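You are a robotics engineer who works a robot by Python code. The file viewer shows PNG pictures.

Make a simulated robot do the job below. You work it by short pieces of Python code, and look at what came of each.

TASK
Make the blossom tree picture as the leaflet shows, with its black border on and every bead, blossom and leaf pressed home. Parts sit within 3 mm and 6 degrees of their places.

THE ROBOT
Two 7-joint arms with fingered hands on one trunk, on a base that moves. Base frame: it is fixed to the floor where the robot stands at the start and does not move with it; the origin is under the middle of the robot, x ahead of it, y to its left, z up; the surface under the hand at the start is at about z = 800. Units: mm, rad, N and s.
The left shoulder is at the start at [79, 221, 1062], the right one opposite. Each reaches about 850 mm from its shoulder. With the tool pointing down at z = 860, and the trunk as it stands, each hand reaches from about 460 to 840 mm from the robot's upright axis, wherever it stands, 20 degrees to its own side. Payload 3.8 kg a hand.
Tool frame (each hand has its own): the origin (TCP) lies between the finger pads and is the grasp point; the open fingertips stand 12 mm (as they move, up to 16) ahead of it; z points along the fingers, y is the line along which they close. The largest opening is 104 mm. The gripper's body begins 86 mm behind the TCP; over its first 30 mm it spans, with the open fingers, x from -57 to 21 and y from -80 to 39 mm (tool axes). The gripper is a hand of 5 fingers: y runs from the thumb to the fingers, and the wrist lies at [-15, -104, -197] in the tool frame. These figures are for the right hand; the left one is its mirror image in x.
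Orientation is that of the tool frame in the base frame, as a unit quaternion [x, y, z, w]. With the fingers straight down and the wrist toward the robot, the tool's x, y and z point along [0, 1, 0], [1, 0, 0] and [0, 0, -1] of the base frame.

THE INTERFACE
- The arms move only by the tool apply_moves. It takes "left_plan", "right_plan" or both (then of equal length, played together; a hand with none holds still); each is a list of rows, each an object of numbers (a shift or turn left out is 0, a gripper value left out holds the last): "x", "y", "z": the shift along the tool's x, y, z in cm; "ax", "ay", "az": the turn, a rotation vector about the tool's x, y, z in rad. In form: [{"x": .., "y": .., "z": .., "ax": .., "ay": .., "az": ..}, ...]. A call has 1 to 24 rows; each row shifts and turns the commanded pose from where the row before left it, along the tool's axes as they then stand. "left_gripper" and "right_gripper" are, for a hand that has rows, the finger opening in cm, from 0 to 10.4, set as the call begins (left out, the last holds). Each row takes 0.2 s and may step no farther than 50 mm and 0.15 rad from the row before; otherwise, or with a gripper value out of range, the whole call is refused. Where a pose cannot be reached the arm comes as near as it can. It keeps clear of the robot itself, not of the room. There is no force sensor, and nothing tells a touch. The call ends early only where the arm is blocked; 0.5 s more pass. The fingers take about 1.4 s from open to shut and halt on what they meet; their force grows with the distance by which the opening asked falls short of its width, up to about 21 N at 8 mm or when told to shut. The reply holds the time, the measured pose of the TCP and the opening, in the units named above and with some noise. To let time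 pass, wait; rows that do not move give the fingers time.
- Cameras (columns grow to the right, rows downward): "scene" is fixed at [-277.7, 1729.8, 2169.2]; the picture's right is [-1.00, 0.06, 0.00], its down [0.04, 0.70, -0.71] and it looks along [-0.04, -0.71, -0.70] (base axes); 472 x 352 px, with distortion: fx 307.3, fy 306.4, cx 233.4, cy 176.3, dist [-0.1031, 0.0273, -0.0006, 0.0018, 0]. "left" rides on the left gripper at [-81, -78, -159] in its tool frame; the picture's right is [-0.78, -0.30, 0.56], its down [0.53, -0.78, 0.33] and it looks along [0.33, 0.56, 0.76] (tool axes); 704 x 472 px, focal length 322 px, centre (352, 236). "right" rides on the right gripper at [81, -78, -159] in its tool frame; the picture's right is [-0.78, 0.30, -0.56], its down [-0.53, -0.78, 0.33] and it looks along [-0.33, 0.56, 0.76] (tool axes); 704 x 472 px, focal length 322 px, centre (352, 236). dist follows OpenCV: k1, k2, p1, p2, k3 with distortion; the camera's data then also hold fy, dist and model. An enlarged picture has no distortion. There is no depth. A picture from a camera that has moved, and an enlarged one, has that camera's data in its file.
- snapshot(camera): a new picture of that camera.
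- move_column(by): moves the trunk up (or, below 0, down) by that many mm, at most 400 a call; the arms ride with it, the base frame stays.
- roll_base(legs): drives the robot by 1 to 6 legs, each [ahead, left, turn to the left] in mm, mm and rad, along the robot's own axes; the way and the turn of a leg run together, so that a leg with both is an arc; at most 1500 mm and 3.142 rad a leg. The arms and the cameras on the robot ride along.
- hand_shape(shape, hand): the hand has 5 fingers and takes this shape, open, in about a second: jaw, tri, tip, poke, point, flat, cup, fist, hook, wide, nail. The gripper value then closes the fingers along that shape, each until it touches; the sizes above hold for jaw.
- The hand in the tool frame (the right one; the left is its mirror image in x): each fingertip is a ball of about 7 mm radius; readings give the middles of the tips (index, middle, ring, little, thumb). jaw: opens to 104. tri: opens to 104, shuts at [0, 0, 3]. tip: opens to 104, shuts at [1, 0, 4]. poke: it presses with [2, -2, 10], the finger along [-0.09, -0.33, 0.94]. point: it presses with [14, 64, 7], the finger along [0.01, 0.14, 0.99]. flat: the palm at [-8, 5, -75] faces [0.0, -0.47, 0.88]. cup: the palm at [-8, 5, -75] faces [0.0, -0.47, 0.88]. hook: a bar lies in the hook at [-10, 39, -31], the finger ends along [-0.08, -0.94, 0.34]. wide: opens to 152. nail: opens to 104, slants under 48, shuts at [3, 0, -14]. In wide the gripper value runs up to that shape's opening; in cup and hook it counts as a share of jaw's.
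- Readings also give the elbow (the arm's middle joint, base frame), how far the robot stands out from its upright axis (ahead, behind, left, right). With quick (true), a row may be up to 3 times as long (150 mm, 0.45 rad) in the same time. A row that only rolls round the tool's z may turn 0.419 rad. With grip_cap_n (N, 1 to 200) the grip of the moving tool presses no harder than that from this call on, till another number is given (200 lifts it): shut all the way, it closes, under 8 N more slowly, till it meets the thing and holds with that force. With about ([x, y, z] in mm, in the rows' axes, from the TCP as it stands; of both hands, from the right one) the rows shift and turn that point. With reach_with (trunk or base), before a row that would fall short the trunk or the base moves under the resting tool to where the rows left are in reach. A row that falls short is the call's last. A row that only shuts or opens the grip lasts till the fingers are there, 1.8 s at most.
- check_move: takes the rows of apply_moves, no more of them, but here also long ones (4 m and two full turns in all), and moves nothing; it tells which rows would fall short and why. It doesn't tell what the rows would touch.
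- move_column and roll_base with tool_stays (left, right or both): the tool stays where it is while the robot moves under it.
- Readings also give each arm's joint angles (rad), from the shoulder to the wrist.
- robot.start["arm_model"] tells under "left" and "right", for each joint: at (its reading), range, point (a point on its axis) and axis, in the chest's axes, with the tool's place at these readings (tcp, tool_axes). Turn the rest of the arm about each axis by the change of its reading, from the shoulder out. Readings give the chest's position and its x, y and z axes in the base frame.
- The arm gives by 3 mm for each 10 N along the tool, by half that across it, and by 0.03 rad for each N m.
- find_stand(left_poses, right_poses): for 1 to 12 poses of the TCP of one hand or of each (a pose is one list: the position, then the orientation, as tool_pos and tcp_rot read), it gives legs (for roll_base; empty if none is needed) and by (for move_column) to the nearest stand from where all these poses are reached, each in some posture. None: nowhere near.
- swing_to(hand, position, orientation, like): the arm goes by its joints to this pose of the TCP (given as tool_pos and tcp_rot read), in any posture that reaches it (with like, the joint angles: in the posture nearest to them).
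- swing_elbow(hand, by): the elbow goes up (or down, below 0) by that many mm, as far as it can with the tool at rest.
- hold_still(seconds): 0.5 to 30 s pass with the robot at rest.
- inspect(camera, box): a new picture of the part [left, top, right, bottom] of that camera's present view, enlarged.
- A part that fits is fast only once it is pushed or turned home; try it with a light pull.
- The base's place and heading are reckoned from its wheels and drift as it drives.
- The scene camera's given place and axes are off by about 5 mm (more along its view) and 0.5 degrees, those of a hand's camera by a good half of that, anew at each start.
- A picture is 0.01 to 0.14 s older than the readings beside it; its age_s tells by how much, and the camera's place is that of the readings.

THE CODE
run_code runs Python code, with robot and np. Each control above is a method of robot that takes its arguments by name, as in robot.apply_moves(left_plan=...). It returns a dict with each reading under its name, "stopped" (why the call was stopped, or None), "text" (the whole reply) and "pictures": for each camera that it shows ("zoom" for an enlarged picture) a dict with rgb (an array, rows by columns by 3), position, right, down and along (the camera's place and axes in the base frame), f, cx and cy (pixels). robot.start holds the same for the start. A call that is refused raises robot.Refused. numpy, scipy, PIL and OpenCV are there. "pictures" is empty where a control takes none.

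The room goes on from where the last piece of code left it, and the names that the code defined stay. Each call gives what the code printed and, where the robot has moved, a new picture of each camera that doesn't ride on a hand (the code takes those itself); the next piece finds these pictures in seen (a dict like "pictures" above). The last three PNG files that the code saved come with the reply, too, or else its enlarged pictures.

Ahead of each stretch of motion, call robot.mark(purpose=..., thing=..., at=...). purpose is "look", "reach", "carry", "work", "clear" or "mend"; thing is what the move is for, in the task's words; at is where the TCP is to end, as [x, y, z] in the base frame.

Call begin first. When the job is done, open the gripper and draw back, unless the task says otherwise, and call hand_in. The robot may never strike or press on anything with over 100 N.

Request:
begin()

```text
The code runs in /workdir/runs/start0.
clock: 0.0
left_tool_pos: [557.4, 174.6, 1080.7]
left_tcp_rot: [0.707, 0.707, -0.001, 0.0]
left_width: 103.7
left_shape: jaw
left_fingertips: [[-5.6, 57.6, 3.5], [11.4, 58.6, 4.2], [28.0, 59.7, 0.1], [43.5, 56.7, -19.3], [0.3, -58.4, 1.9]]
left_joint angles: [1.599, 0.595, -0.611, 1.803, 0.923, -2.011, 0.71]
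left_elbow: [329.6, 369.8, 1032.8]
right_tool_pos: [450.2, -264.9, 1093.8]
right_tcp_rot: [0.708, 0.707, 0.001, 0.0]
right_width: 103.7
right_shape: jaw
right_fingertips: [[6.1, 57.8, 2.8], [-11.5, 59.6, 4.6], [-29.0, 58.1, 0.0], [-43.2, 56.7, -18.9], [0.2, -59.0, 1.3]]
right_joint angles: [0.319, 2.037, 0.515, 2.119, 1.857, -1.285, 0.75]
right_elbow: [93.4, -478.9, 1208.2]
trunk travel left (down, up): [-150.0, 306.0]
robot x, y, heading: [0.1, -2.1, 0.006]
stands out: [633.0, 316.0, 450.0, 555.0]
chest position: [40.9, -0.4, 1071.0]
chest axes: [[0.97, 0.0, -0.243], [0.0, 1.0, 0.0], [0.243, 0.0, 0.97]]
at 0 s; pictures: scene
```

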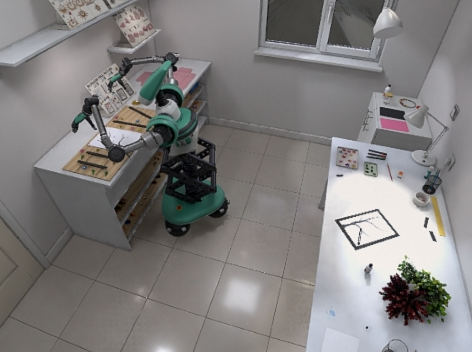

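```python
from PIL import Image
def save(p,name,scale=1):
    im=Image.fromarray(p['rgb'])
    if scale!=1: im=im.resize((int(im.width*scale),int(im.height*scale)),Image.LANCZOS)
    im.save(name)
print(robot.start.keys())
print(robot.start['text'])
L0=robot.snapshot(camera='left')['pictures']['left']
R0=robot.snapshot(camera='right')['pictures']['right']
save(L0,'L0.png',2);save(R0,'R0.png',2)
z=robot.inspect(camera='scene',box=[40,40,200,200])
save(z['pictures']['zoom'],'z.png')
print({k:v for k,v in L0.items() if k!='rgb'})
print({k:v for k,v in R0.items() if k!='rgb'})
print({k:(v if k!='rgb' else v.shape) for k,v in z['pictures']['zoom'].items()})
print(robot.start['arm_model'])
```

```text
dict_keys(['stopped', 'text', 'clock', 'left_tool_pos', 'left_tcp_rot', 'left_width', 'left_shape', 'left_fingertips', 'left_joint angles', 'left_elbow', 'right_tool_pos', 'right_tcp_rot', 'right_width', 'right_shape', 'right_fingertips', 'right_joint angles', 'right_elbow', 'trunk travel left (down, up)', 'robot x, y, heading', 'stands out', 'chest position', 'chest axes', 'pictures', 'arm_model'])
clock: 0.0
left_tool_pos: [557.4, 174.6, 1080.7]
left_tcp_rot: [0.707, 0.707, -0.001, 0.0]
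left_width: 103.7
left_shape: jaw
left_fingertips: [[-5.6, 57.6, 3.5], [11.4, 58.6, 4.2], [28.0, 59.7, 0.1], [43.5, 56.7, -19.3], [0.3, -58.4, 1.9]]
left_joint angles: [1.599, 0.595, -0.611, 1.803, 0.923, -2.011, 0.71]
left_elbow: [329.6, 369.8, 1032.8]
right_tool_pos: [450.2, -264.9, 1093.8]
right_tcp_rot: [0.708, 0.707, 0.001, 0.0]
right_width: 103.7
right_shape: jaw
right_fingertips: [[6.1, 57.8, 2.8], [-11.5, 59.6, 4.6], [-29.0, 58.1, 0.0], [-43.2, 56.7, -18.9], [0.2, -59.0, 1.3]]
right_joint angles: [0.319, 2.037, 0.515, 2.119, 1.857, -1.285, 0.75]
right_elbow: [93.4, -478.9, 1208.2]
trunk travel left (down, up): [-150.0, 306.0]
robot x, y, heading: [0.1, -2.1, 0.006]
stands out: [633.0, 316.0, 450.0, 555.0]
chest position: [40.9, -0.4, 1071.0]
chest axes: [[0.97, 0.0, -0.243], [0.0, 1.0, 0.0], [0.243, 0.0, 0.97]]
{'position': array([ 479.6,   92.7, 1241.9]), 'right': array([-0.296 , -0.7755, -0.5576]), 'down': array([-0.7771,  0.535 , -0.3315]), 'along': array([ 0.5554,  0.3353, -0.761 ]), 'f': 322.4, 'cx': 352.0, 'cy': 236.0, 'age_s': 0.092}
{'position': array([ 372.2, -185. , 1252.4]), 'right': array([ 0.2963, -0.7762,  0.5566]), 'down': array([-0.7774, -0.5345, -0.3317]), 'along': array([ 0.555 , -0.3344, -0.7617]), 'f': 322.4, 'cx': 352.0, 'cy': 236.0, 'age_s': 0.099}
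{'position': array([-277.7, 1729.8, 2169.2]), 'right': array([-0.9983,  0.0582,  0.    ]), 'down': array([ 0.0408,  0.6994, -0.7136]), 'along': array([-0.0416, -0.7124, -0.7006]), 'f': 634.2, 'cx': 482.9, 'cy': 299.4, 'age_s': 0.079, 'rgb': (351, 472, 3)}
{'left': {'at': [1.59872, 0.59551, -0.61069, 1.8024, 0.92328, -2.0101, 0.71122], 'range': [[-1.15192, 2.96706], [-0.40143, 2.56563], [-2.56563, 2.56563], [0.03491, 2.51327], [-2.86234, 2.86234], [-2.00713, 2.00713], [-3.00197, 3.00197]], 'point': [[39.6, 152.1, 0.2], [39.6, 221.1, 0.2], [112.1, 270.3, 2.2], [290.1, 370.9, 31.5], [326.5, 321.8, 121.8], [348.9, 190.1, 300.4], [391.7, 190.1, 265.8]], 'axis': [[0.0, -1.0, 0.0], [-0.0282, 0.0, 0.9996], [-0.8275, -0.5609, -0.0234], [0.4756, -0.6783, -0.5602], [-0.1005, 0.5907, -0.8006], [-0.4101, -0.7577, -0.5076], [-0.7777, -0.0002, 0.6286]], 'slides': [False, False, False, False, False, False, False], 'tcp': [498.1, 175.1, 134.4], 'tool_axes': [[-0.0003, 1.0, 0.0], [0.9701, 0.0003, 0.2428], [0.2428, 0.0001, -0.9701]]}, 'right': {'at': [0.32027, 2.0361, 0.51505, 2.11918, 1.85668, -1.28456, 0.75049], 'range': [[-1.15192, 2.96706], [-0.40143, 2.56563], [-2.56563, 2.56563], [0.03491, 2.51327], [-2.86234, 2.86234], [-2.00713, 2.00713], [-3.00197, 3.00197]], 'point': [[39.6, -152.1, 0.2], [39.6, -221.1, 0.2], [27.3, -299.4, 37.5], [18.7, -475.5, 145.0], [95.0, -426.0, 205.1], [242.3, -280.0, 287.3], [285.1, -280.0, 252.7]], 'axis': [[0.0, -1.0, 0.0], [-0.9491, 0.0, -0.315], [-0.1413, -0.8937, 0.4258], [-0.7125, 0.3905, 0.583], [0.6602, 0.6544, 0.3685], [0.429, -0.7313, 0.5302], [0.7778, 0.0006, -0.6285]], 'slides': [False, False, False, False, False, False, False], 'tcp': [391.5, -264.9, 121.3], 'tool_axes': [[-0.0004, 1.0, 0.0004], [0.97, 0.0003, 0.243], [0.243, 0.0005, -0.97]]}}
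at 0 s; pictures: L0.png, R0.png, z.png
```

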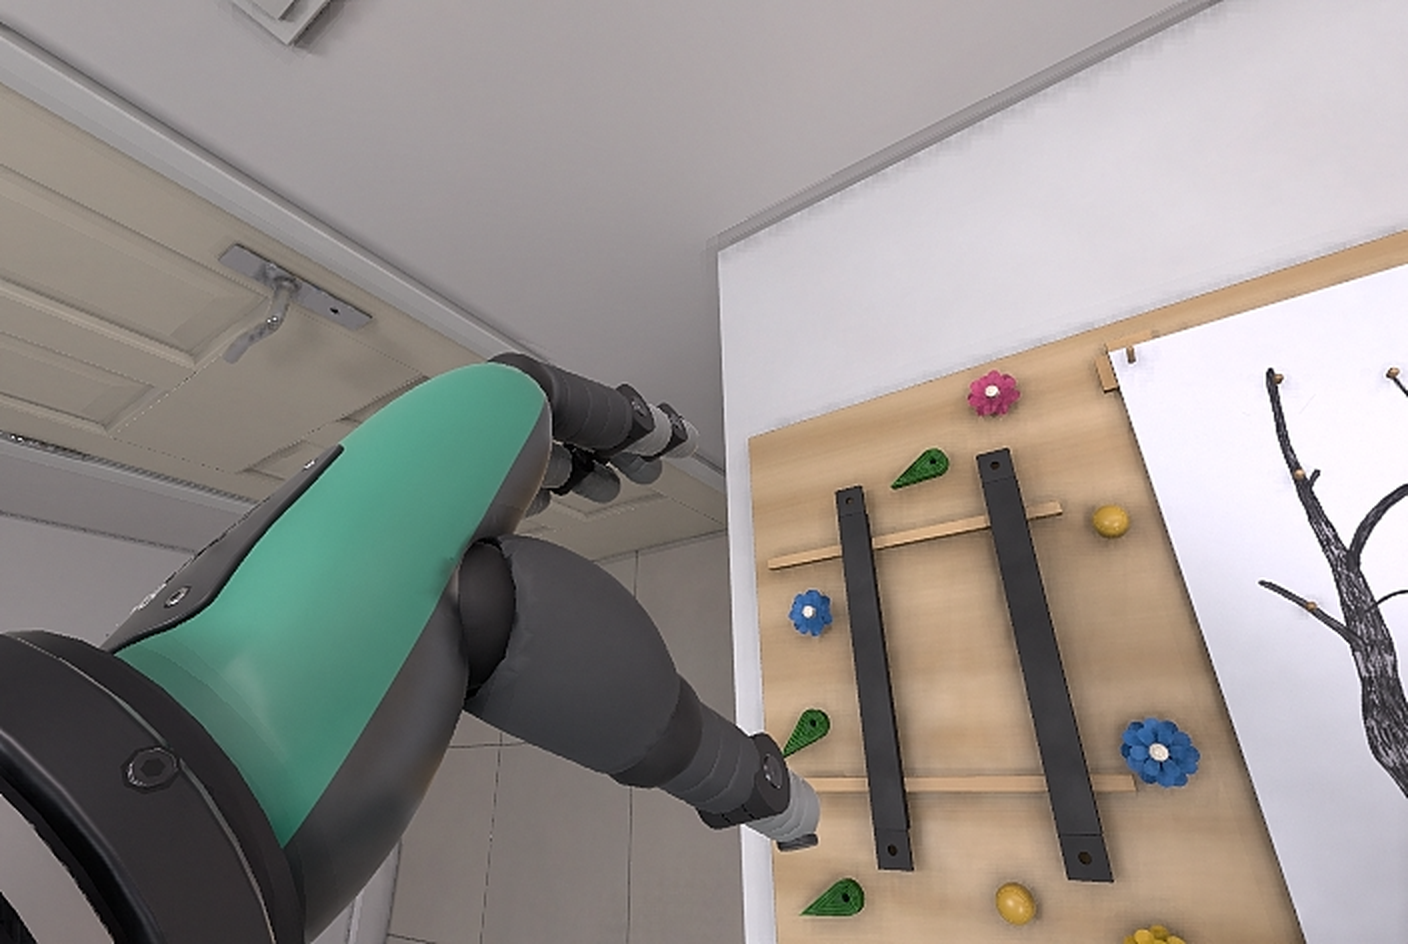

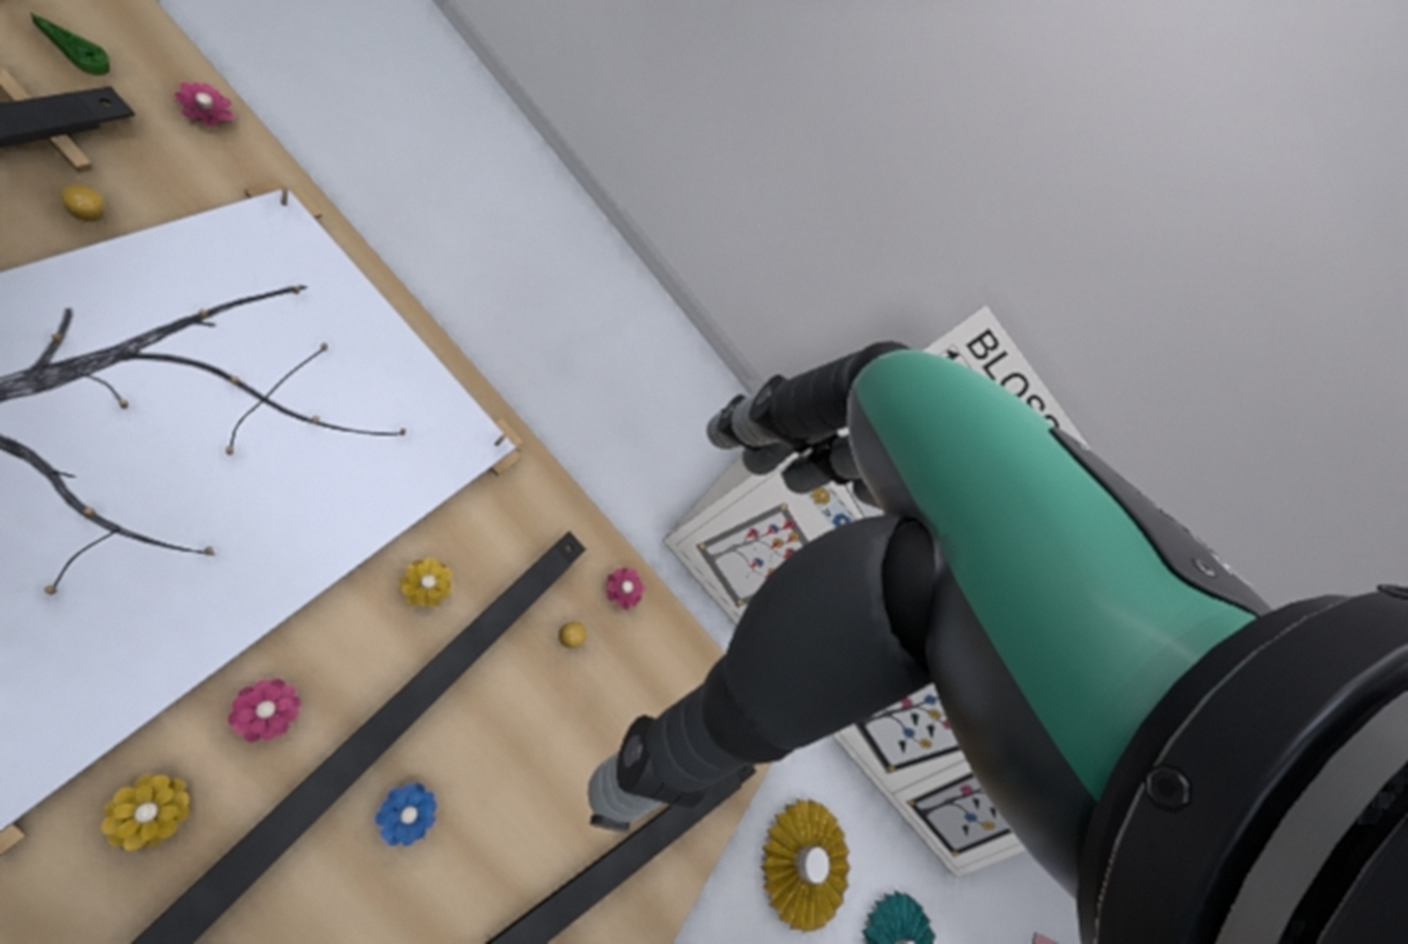

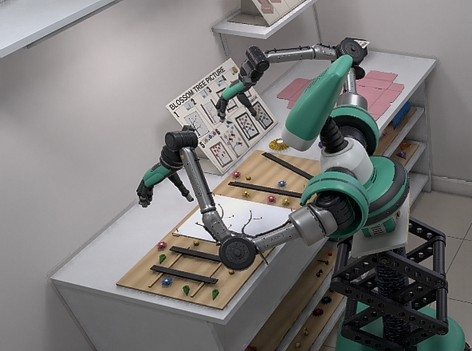

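```python
z=robot.inspect(camera='scene',box=[80,58,140,122])['pictures']['zoom']; save(z,'z1.png',3)
print(z['rgb'].shape)
z=robot.inspect(camera='scene',box=[60,100,160,190])['pictures']['zoom']; save(z,'z2.png',3)
```

```text
(351, 472, 3)
at 0 s; pictures: z1.png, z2.png
```

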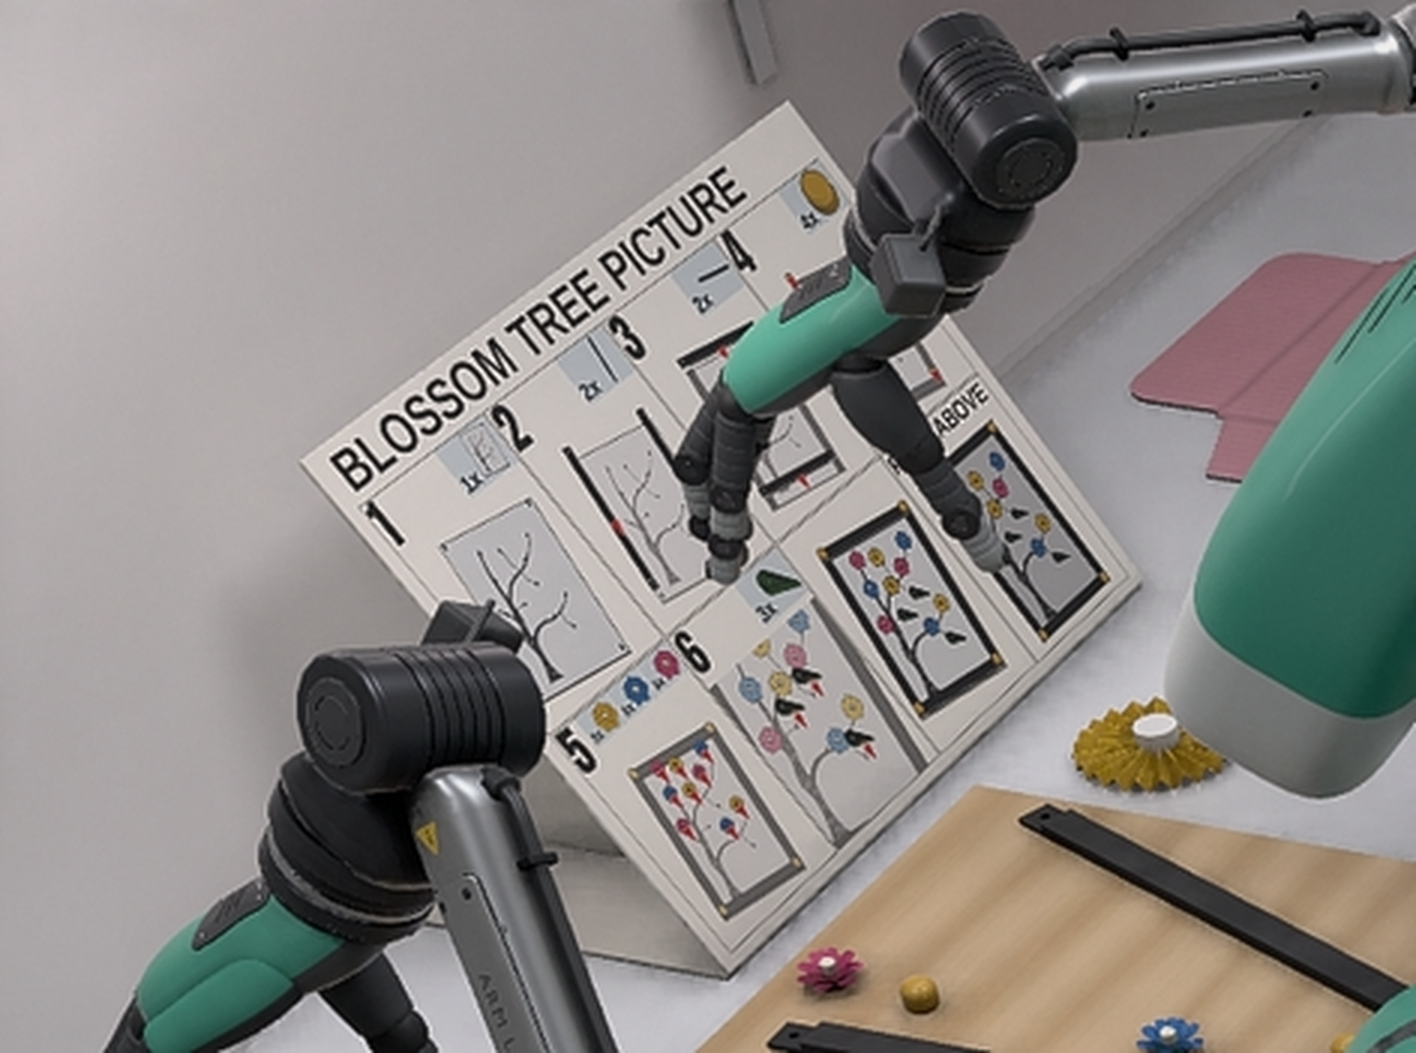

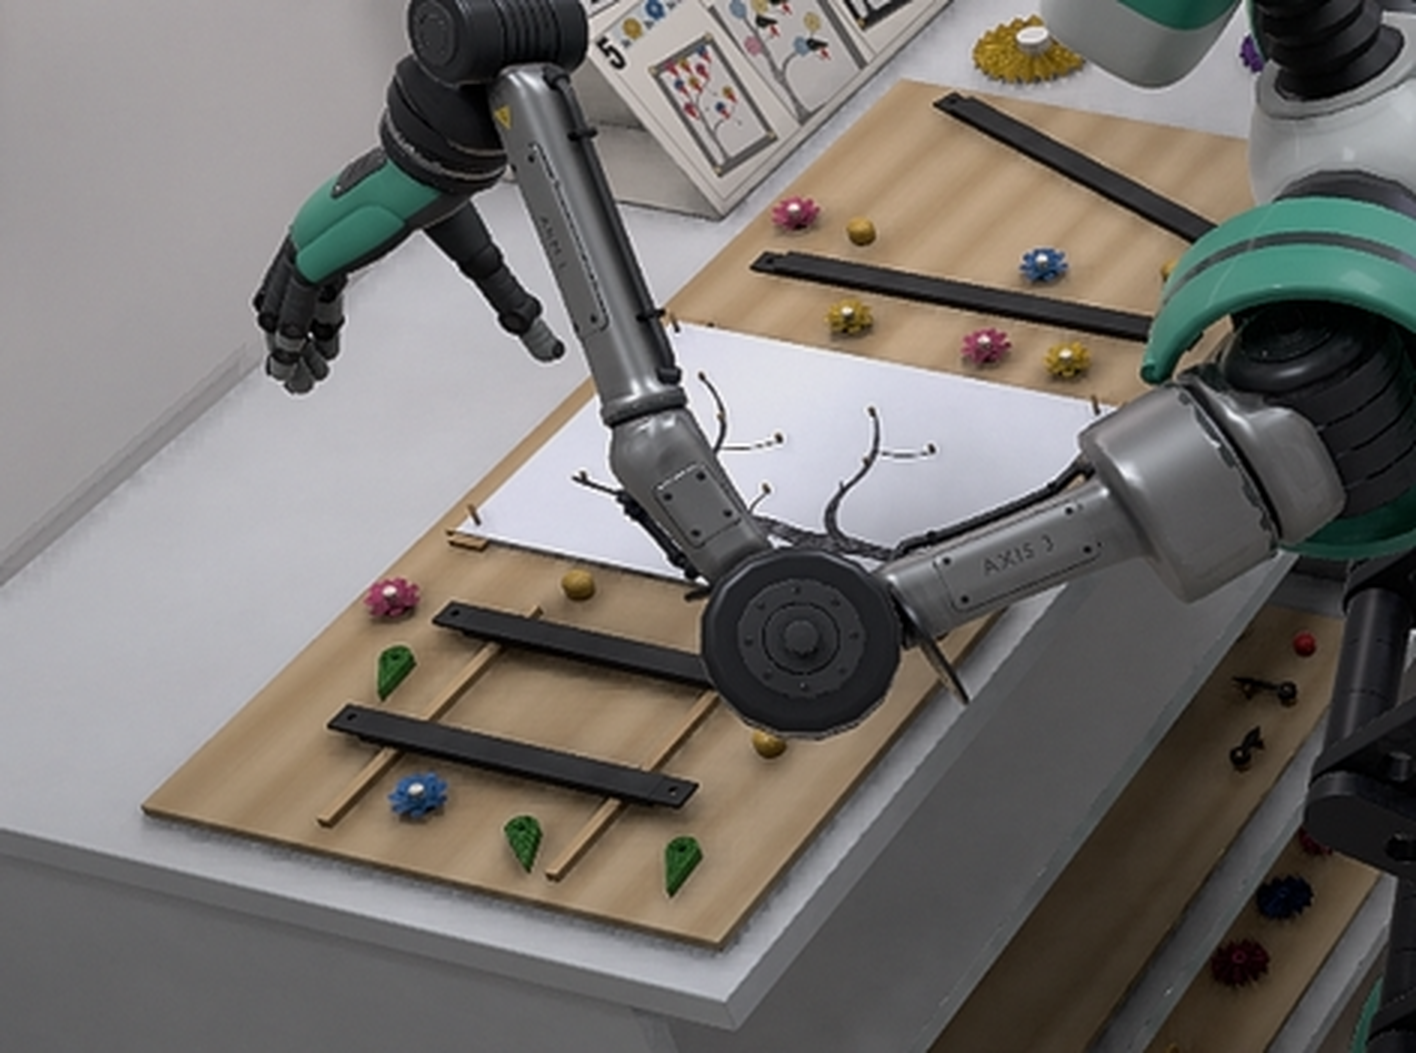

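```python
import cv2
from scipy.spatial.transform import Rotation as Rot
def zoom(cam,box):
    return robot.inspect(camera=cam,box=[int(b) for b in box])['pictures']['zoom']
z=zoom('left',[400,180,580,300]); save(z,'z1.png',2); print({k:(v if k!='rgb' else v.shape) for k,v in z.items()})
z=zoom('left',[390,350,610,472]); save(z,'z2.png',2)
z=zoom('left',[540,150,704,260]); save(z,'z3.png',2)
```

```text
{'position': array([ 479.6,   92.7, 1241.9]), 'right': array([-0.296 , -0.7755, -0.5576]), 'down': array([-0.7771,  0.535 , -0.3315]), 'along': array([ 0.5554,  0.3353, -0.761 ]), 'f': 1260.8, 'cx': -187.7, 'cy': 220.4, 'age_s': 0.092, 'rgb': (472, 704, 3)}
at 0 s; pictures: z1.png, z2.png, z3.png
```

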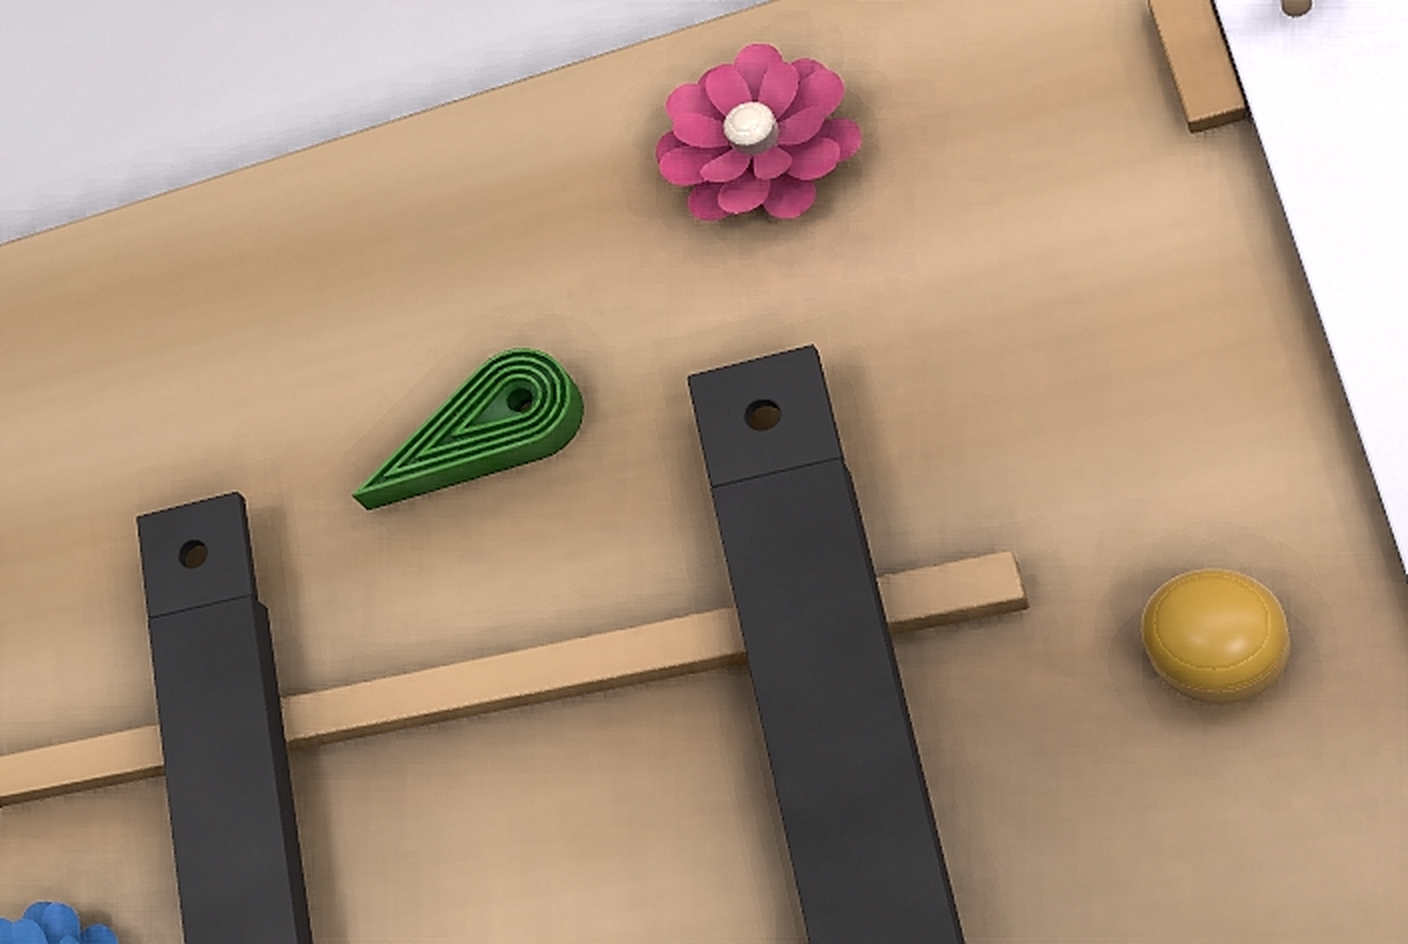

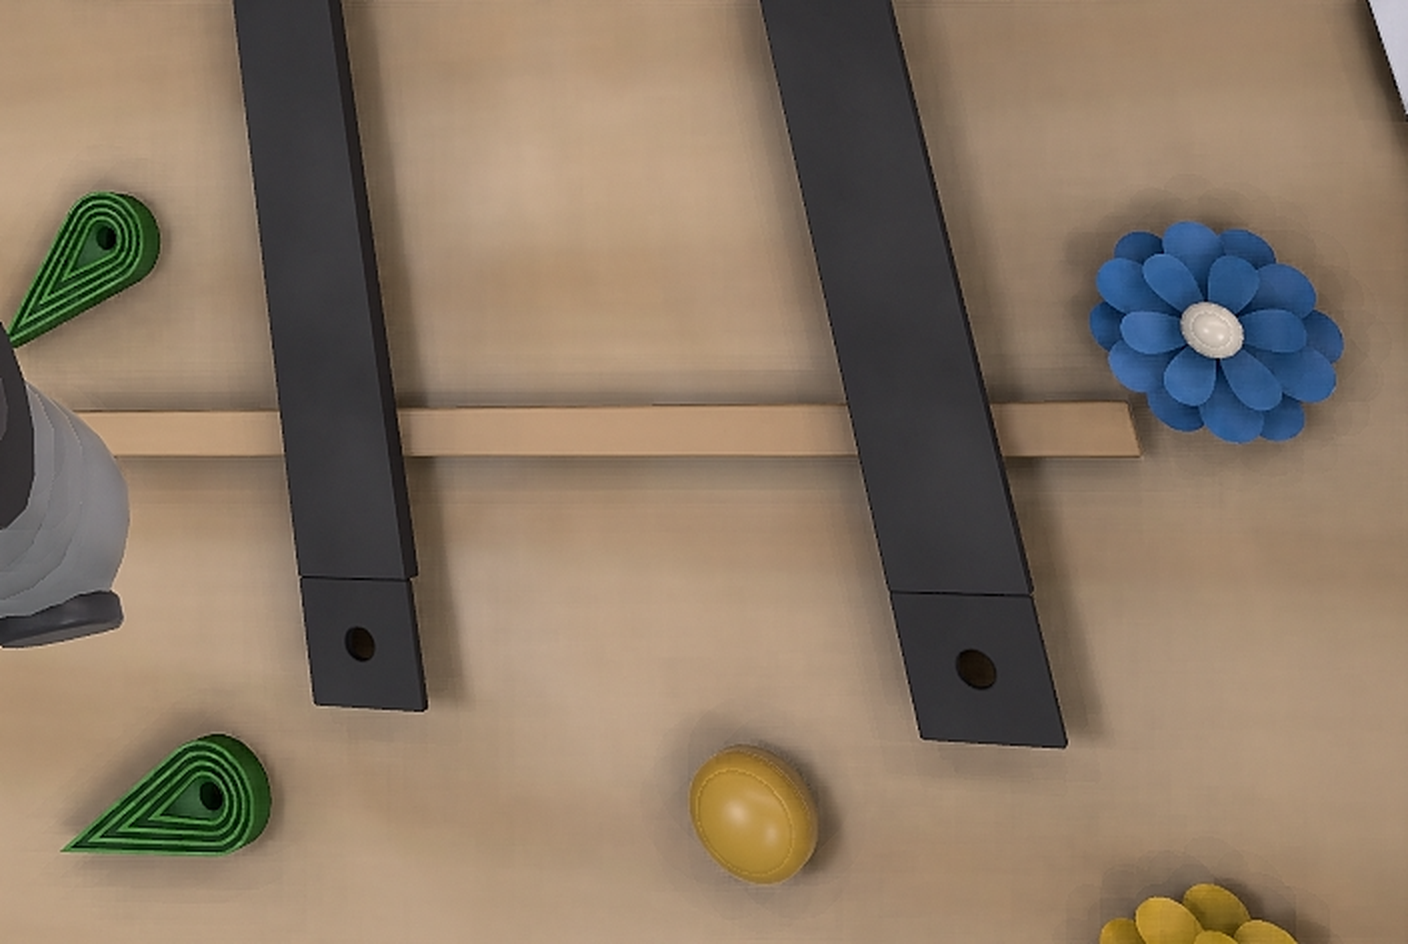

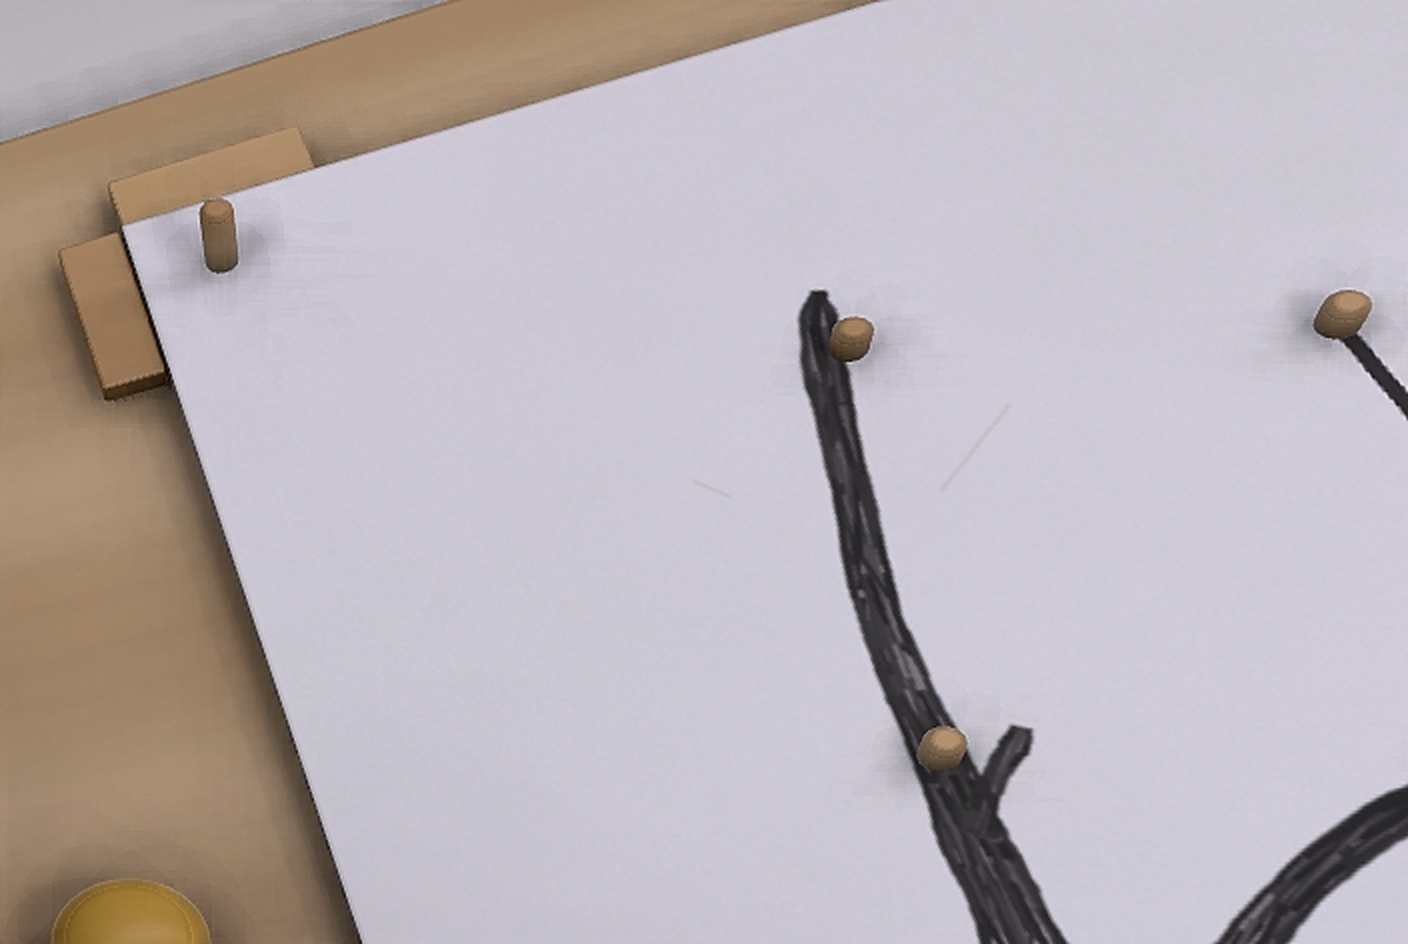

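```python
import time
def proj(p,X):
    X=np.asarray(X,float); d=X-p['position']
    zc=d@p['along']
    return np.stack([p['cx']+p['f']*(d@p['right'])/zc, p['cy']+p['f']*(d@p['down'])/zc],-1)
def ray(p,uv):
    uv=np.asarray(uv,float)
    d=p['along']+((uv[...,0:1]-p['cx'])/p['f'])*p['right']+((uv[...,1:2]-p['cy'])/p['f'])*p['down']
    return d/np.linalg.norm(d,axis=-1,keepdims=True)
def onz(p,uv,z):
    d=ray(p,uv); t=(z-p['position'][2])/d[...,2:3]
    return p['position']+t*d
def big(cam,k=4,box=(0,0,704,472)):
    # stitch tiles at k-fold
    base=robot.snapshot(camera=cam)['pictures'][cam]
    W,H=704,472
    x0,y0,x1,y1=box
    out=np.zeros((int((y1-y0)*k),int((x1-x0)*k),3),np.uint8)
    P=dict(base); P['f']=base['f']*k; P['cx']=(base['cx']-x0)*k; P['cy']=(base['cy']-y0)*k
    tw,th=W//k,H//k
    nx=int(np.ceil((x1-x0-2)/(tw-2))); ny=int(np.ceil((y1-y0-2)/(th-2)))
    for ty in np.linspace(y0,max(y0,y1-th),ny):
        for tx in np.linspace(x0,max(x0,x1-tw),nx):
            z=zoom(cam,[round(tx),round(ty),round(tx)+tw,round(ty)+th])
            s=P['f']/z['f']
            # pixel centres at +0.5
            M=np.array([[s,0,P['cx']-s*z['cx']+0.5*s-0.5],[0,s,P['cy']-s*z['cy']+0.5*s-0.5]])
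            w=cv2.warpAffine(z['rgb'],M,(out.shape[1],out.shape[0]),flags=cv2.INTER_LINEAR)
            m=cv2.warpAffine(np.full(z['rgb'].shape[:2],255,np.uint8),M,(out.shape[1],out.shape[0]),flags=cv2.INTER_LINEAR)==255
            out[m]=w[m]
    P['rgb']=out
    return P
def ortho(p,z,xr,yr,s=2):
    # picture: up=+x, right=-y
    xs=xr[1]-(np.arange(int((xr[1]-xr[0])*s))+.5)/s; ys=yr[1]-(np.arange(int((yr[1]-yr[0])*s))+.5)/s
    Y,X=np.meshgrid(ys,xs)
    uv=proj(p,np.stack([X,Y,np.full_like(X,z)],-1))-0.5
    return cv2.remap(p['rgb'],uv[...,0].astype(np.float32),uv[...,1].astype(np.float32),cv2.INTER_LINEAR)
def grid(im,xr,yr,s,step=50,col=(255,0,0)):
    im=im.copy()
    for x in range(int(np.ceil(xr[0]/step)*step),int(xr[1])+1,step):
        r=int((xr[1]-x)*s); cv2.line(im,(0,r),(12,r),col,1); cv2.putText(im,str(x),(14,r+4),0,0.45,col,1)
        for y in range(int(np.ceil(yr[0]/step)*step),int(yr[1])+1,step):
            c=int((yr[1]-y)*s); cv2.drawMarker(im,(c,r),col,cv2.MARKER_CROSS,7,1)
    for y in range(int(np.ceil(yr[0]/step)*step),int(yr[1])+1,step):
        c=int((yr[1]-y)*s); cv2.putText(im,str(y),(c-12,14),0,0.45,col,1)
    return im
def sv(a,name): Image.fromarray(a).save(name)
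t=time.time()
BL0=big('left',4,(352,100,704,472)); print(time.time()-t)
BR0=big('right',4,(0,0,528,472)); print(time.time()-t)
xr=(330,800);yr=(-550,500)
sv(grid(ortho(BL0,800,xr,(-100,500),2),xr,(-100,500),2),'o1.png')
sv(grid(ortho(BR0,800,xr,(-550,250),2),xr,(-550,250),2),'o2.png')
```

```text
12.026925802230835
33.416144609451294
at 0 s; pictures: o1.png, o2.png
```

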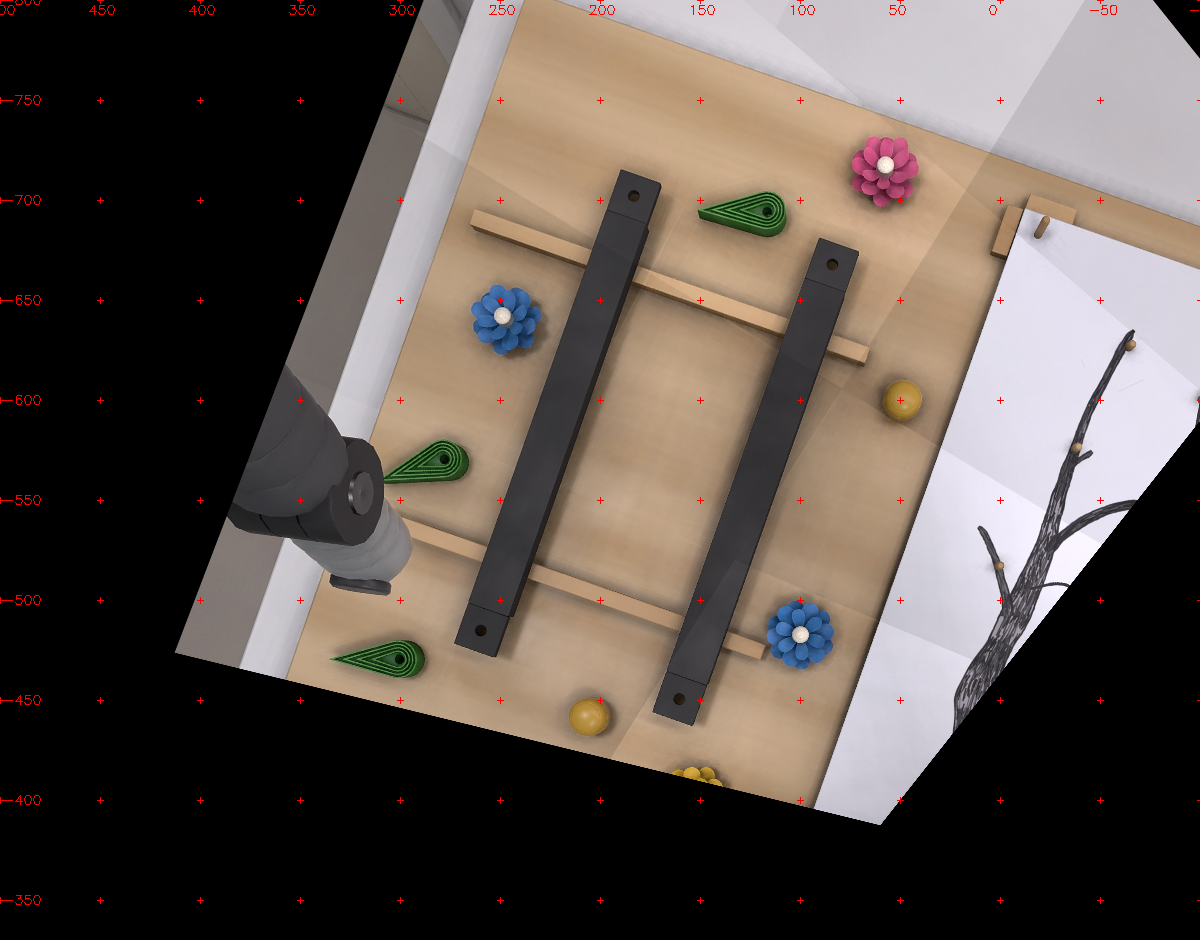

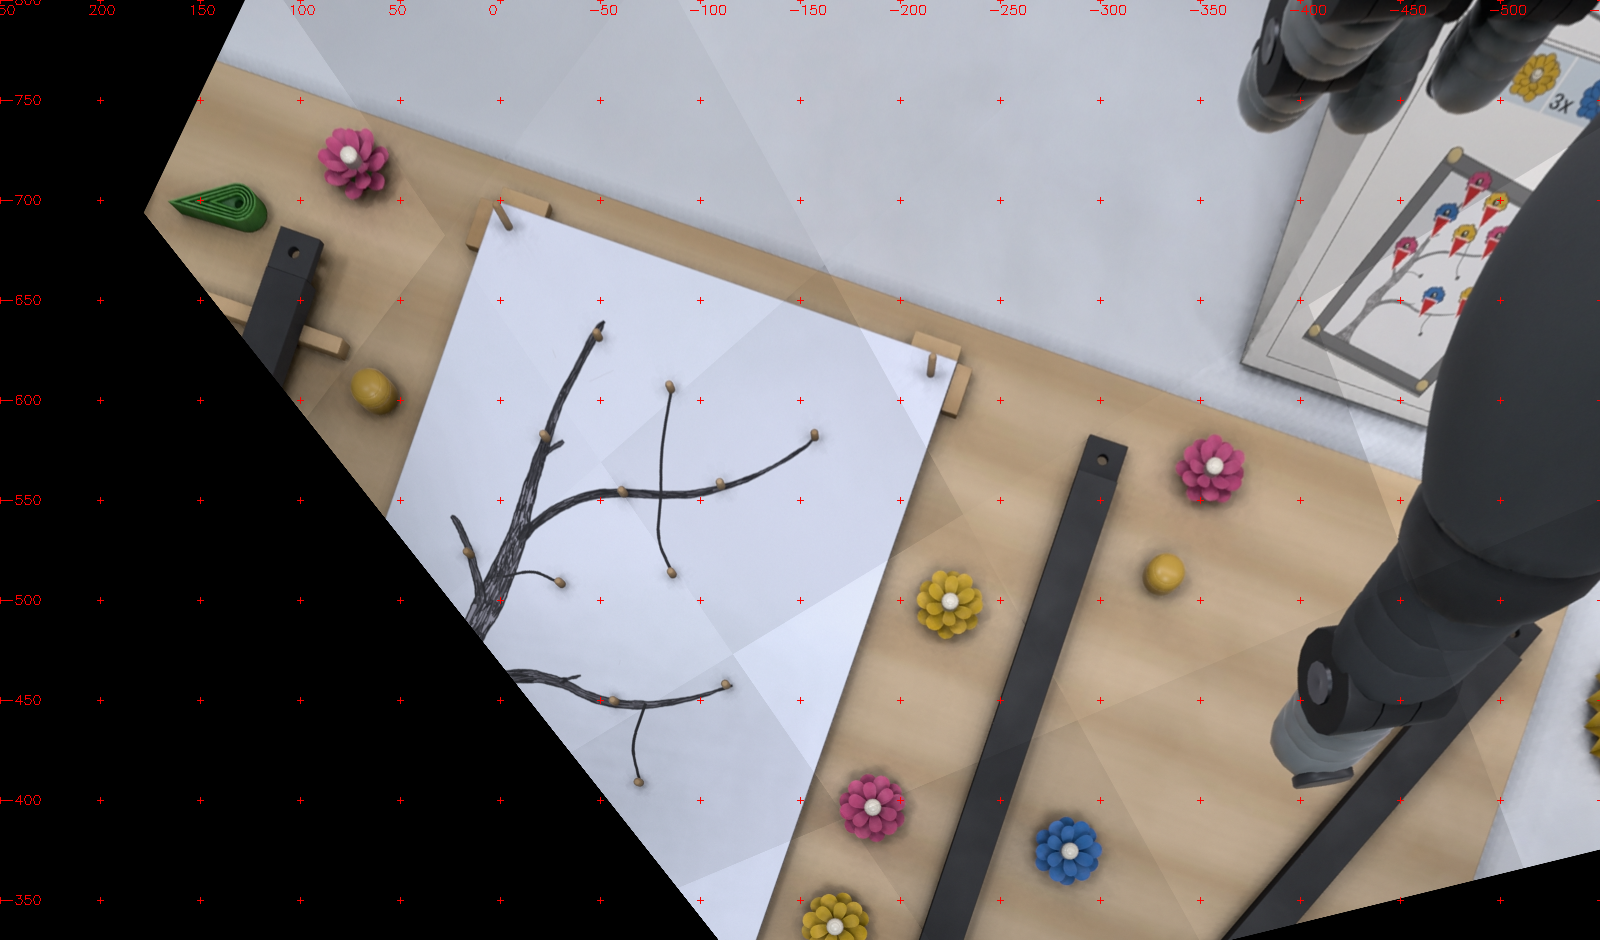

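```python
def tri(ps,uvs):
    A=np.zeros((3,3));b=np.zeros(3)
    for p,uv in zip(ps,uvs):
        d=ray(p,np.array(uv,float));M=np.eye(3)-np.outer(d,d);A+=M;b+=M@p['position']
    X=np.linalg.solve(A,b)
    return X,[np.linalg.norm(np.cross(X-p['position'],ray(p,np.array(uv,float)))) for p,uv in zip(ps,uvs)]
def o2w(c,r,xr,yr,s,z): return np.array([xr[1]-r/s,yr[1]-c/s,z])
for a,b,n in [((1024,208),(497,199),'card corner'),((885,165),(348,155),'pink'),((832,264),(294,252),'hole'),((767,211),(238,202),'leaf'),((1131,345),(598,333),'peg'),((1000,566),(468,551),'peg2'),((979,527),(454,517),'twig')]:
    print(n,tri([BL0,BR0],[proj(BL0,o2w(*a,xr,(-100,500),2,800)),proj(BR0,o2w(*b,xr,(-550,250),2,800))]))
S_t=[]
for bx in [(55,130,133,188),(80,100,158,158),(105,85,183,143),(80,58,158,116)]:
    S_t.append(zoom('scene',bx))
xr2=(100,850);yr2=(-650,450)
acc=None
for p in S_t:
    o=ortho(p,812,xr2,yr2,1.3)
    if acc is None: acc=o
    else:
        m=(acc.sum(-1)==0)|(cv2.dilate((acc.sum(-1)==0).astype(np.uint8),np.ones((5,5)))>0); m&=o.sum(-1)>0; acc[m]=o[m]
sv(grid(acc,xr2,yr2,1.3),'o3.png')
sv(grid(ortho(BR0,812,(150,650),(-600,0),2),(150,650),(-600,0),2),'o2.png')
```

```text
card corner (array([685.75130472,  -7.02003398, 820.61182579]), [np.float64(0.1562543622627283), np.float64(0.15625436226269104)])
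pink (array([701.85406912,  59.97583338, 827.72991014]), [np.float64(0.6710104541467223), np.float64(0.6710104541468029)])
hole (array([655.38191205,  84.741259  , 828.61941803]), [np.float64(0.41133252324113), np.float64(0.41133252324134956)])
leaf (array([683.34073364, 115.44946393, 822.23406456]), [np.float64(0.33583179354615905), np.float64(0.3358317935460677)])
peg (array([619.11554238, -56.52055201, 824.98734992]), [np.float64(0.02849718535135722), np.float64(0.028497185351340687)])
peg2 (array([515.45741906,   5.04581728, 825.05551712]), [np.float64(0.6177033417019326), np.float64(0.6177033417019386)])
twig (array([534.11098913,  14.09975866, 819.42443579]), [np.float64(0.1172808657164818), np.float64(0.11728086571659967)])
at 0 s; pictures: o3.png, o2.png
```

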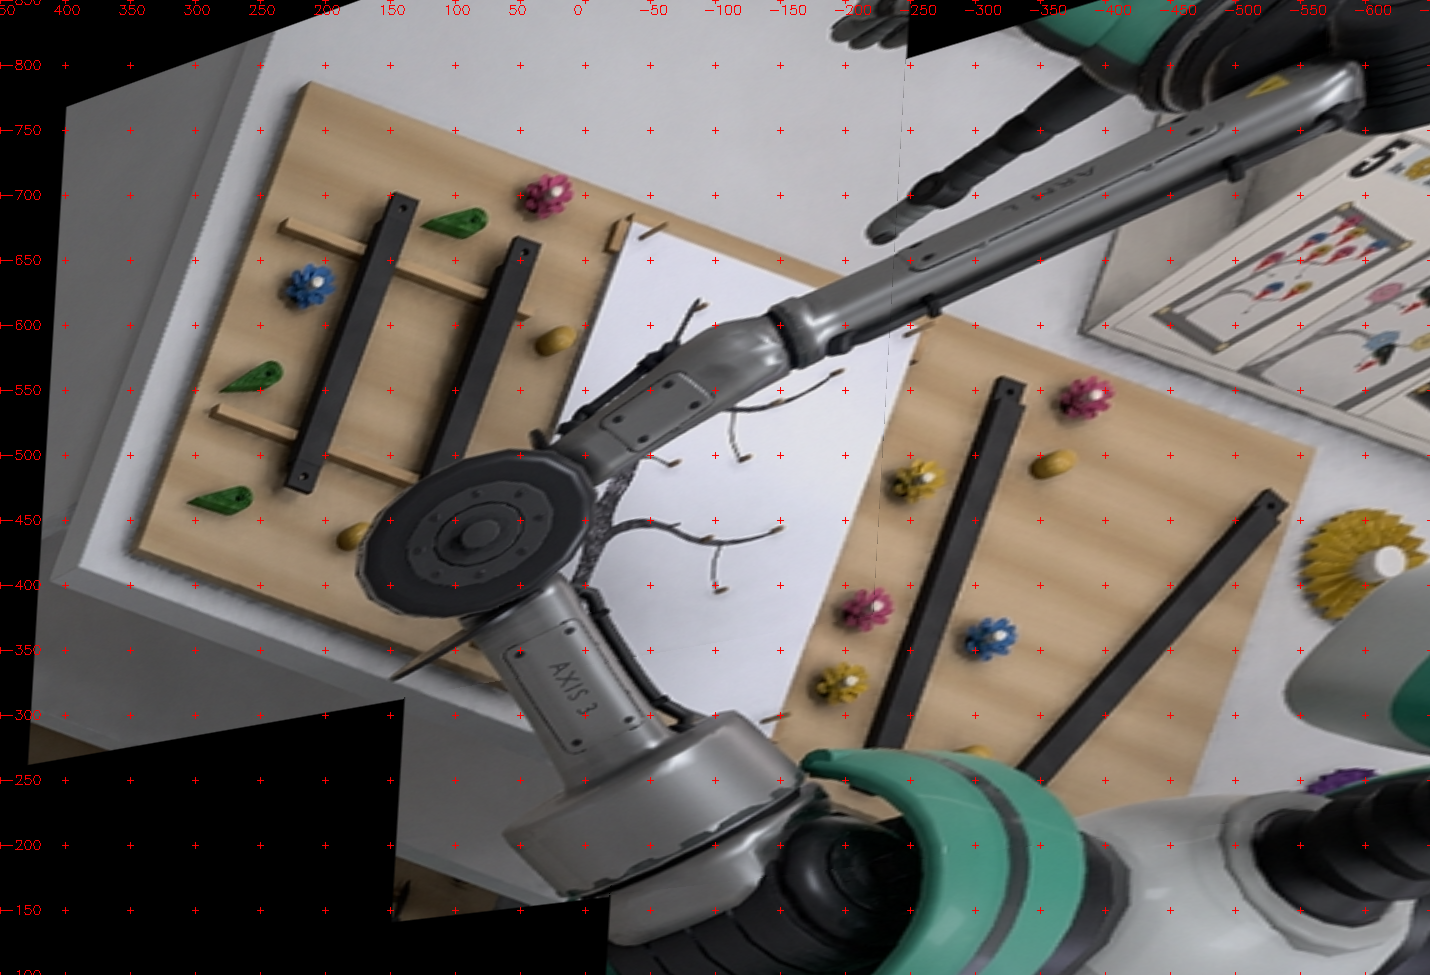

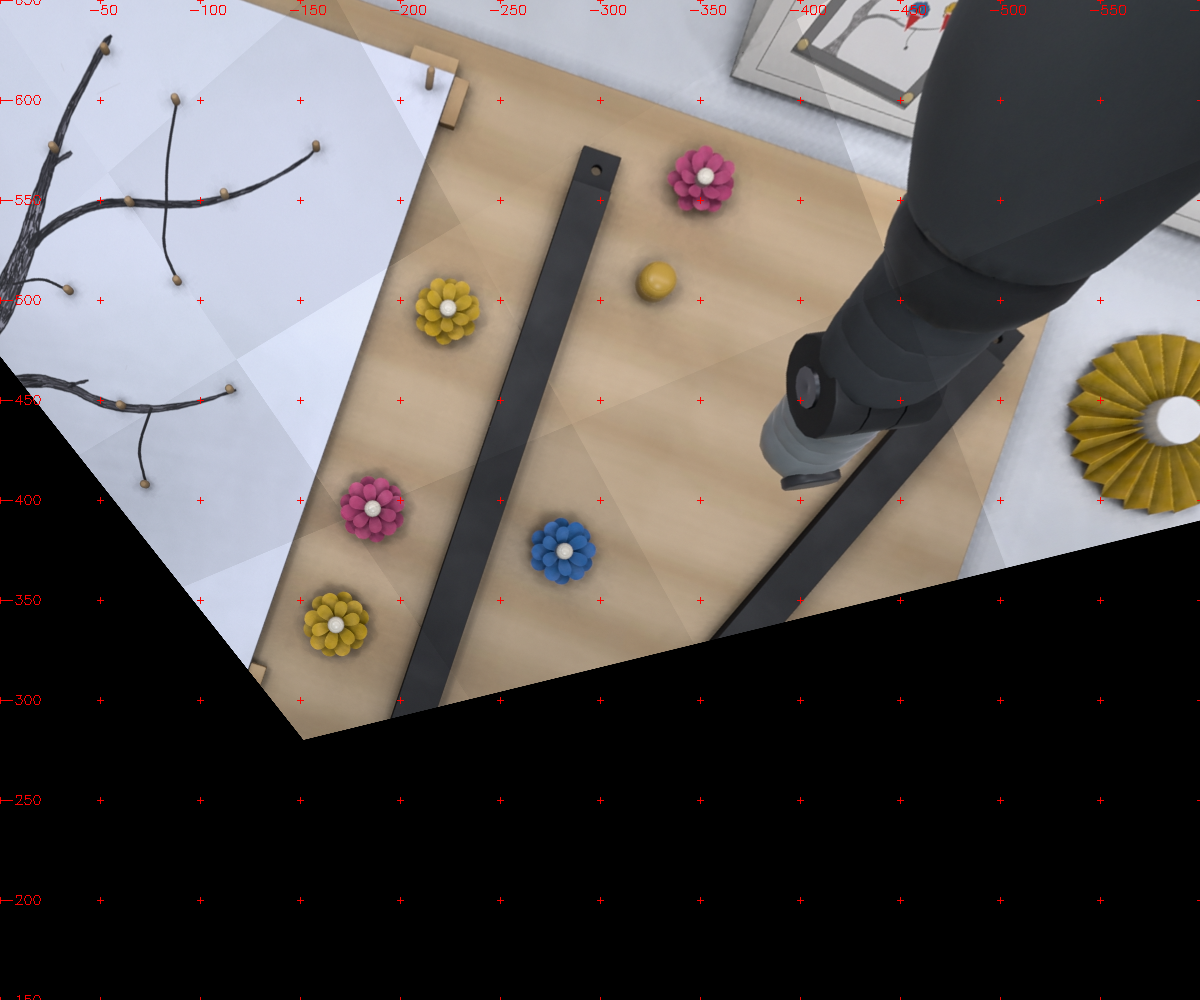

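```python
def zoom_at(cam,X,k=6,base=None):
    if base is None: base=robot.snapshot(camera=cam)['pictures'][cam]
    H,W=base['rgb'].shape[:2]
    u,v=proj(base,X)
    if cam=='scene':
        x=(u-base['cx'])/base['f'];y=(v-base['cy'])/base['f'];r2=x*x+y*y;g=1-0.1031*r2+0.0273*r2*r2
        u=base['cx']+base['f']*x*g;v=base['cy']+base['f']*y*g
    w,h=int(round(W/k)),int(round(H/k))
    x0=int(np.clip(round(u-w/2),0,W-w));y0=int(np.clip(round(v-h/2),0,H-h))
    return zoom(cam,[x0,y0,x0+w,y0+h])
def upright(p,X,half=25,n=400):
    # virtual camera that looks at X with world z up
    X=np.array(X,float);a=X-p['position'];D=np.linalg.norm(a);a/=D
    r=np.cross(a,[0,0,1.]);r/=np.linalg.norm(r);d=np.cross(a,r)
    g=(np.arange(n)+.5-n/2)*2*half/n
    G=X+g[None,:,None]*r+g[:,None,None]*d
    uv=proj(p,G)-.5
    im=cv2.remap(p['rgb'],uv[...,0].astype(np.float32),uv[...,1].astype(np.float32),cv2.INTER_CUBIC)
    return dict(rgb=im,position=p['position'],right=r,down=d,along=a,f=D*n/2/half,cx=n/2,cy=n/2,elev=np.degrees(np.arcsin(-a[2])))
ims=[]
for cam,X,h in [('right',[702,60,822],22),('right',[590,50,820],22),('right',[683,122,818],28),('right',[672,-13,826],15),('left',[702,60,822],22),('left',[634,240,822],22),('left',[655,85,824],15),('left',[672,-13,826],15)]:
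    u=upright(zoom_at(cam,X),X,h,450);print(round(u['elev'],1),450/2/h);ims.append(u['rgb'])
sv(np.vstack([np.hstack(ims[:4]),np.hstack(ims[4:])]),'z1.png')
```

```text
46.3 10.227272727272727
53.5 10.227272727272727
44.8 8.035714285714286
51.0 15.0
61.8 10.227272727272727
63.1 10.227272727272727
67.2 15.0
62.2 15.0
at 0 s; pictures: z1.png
```

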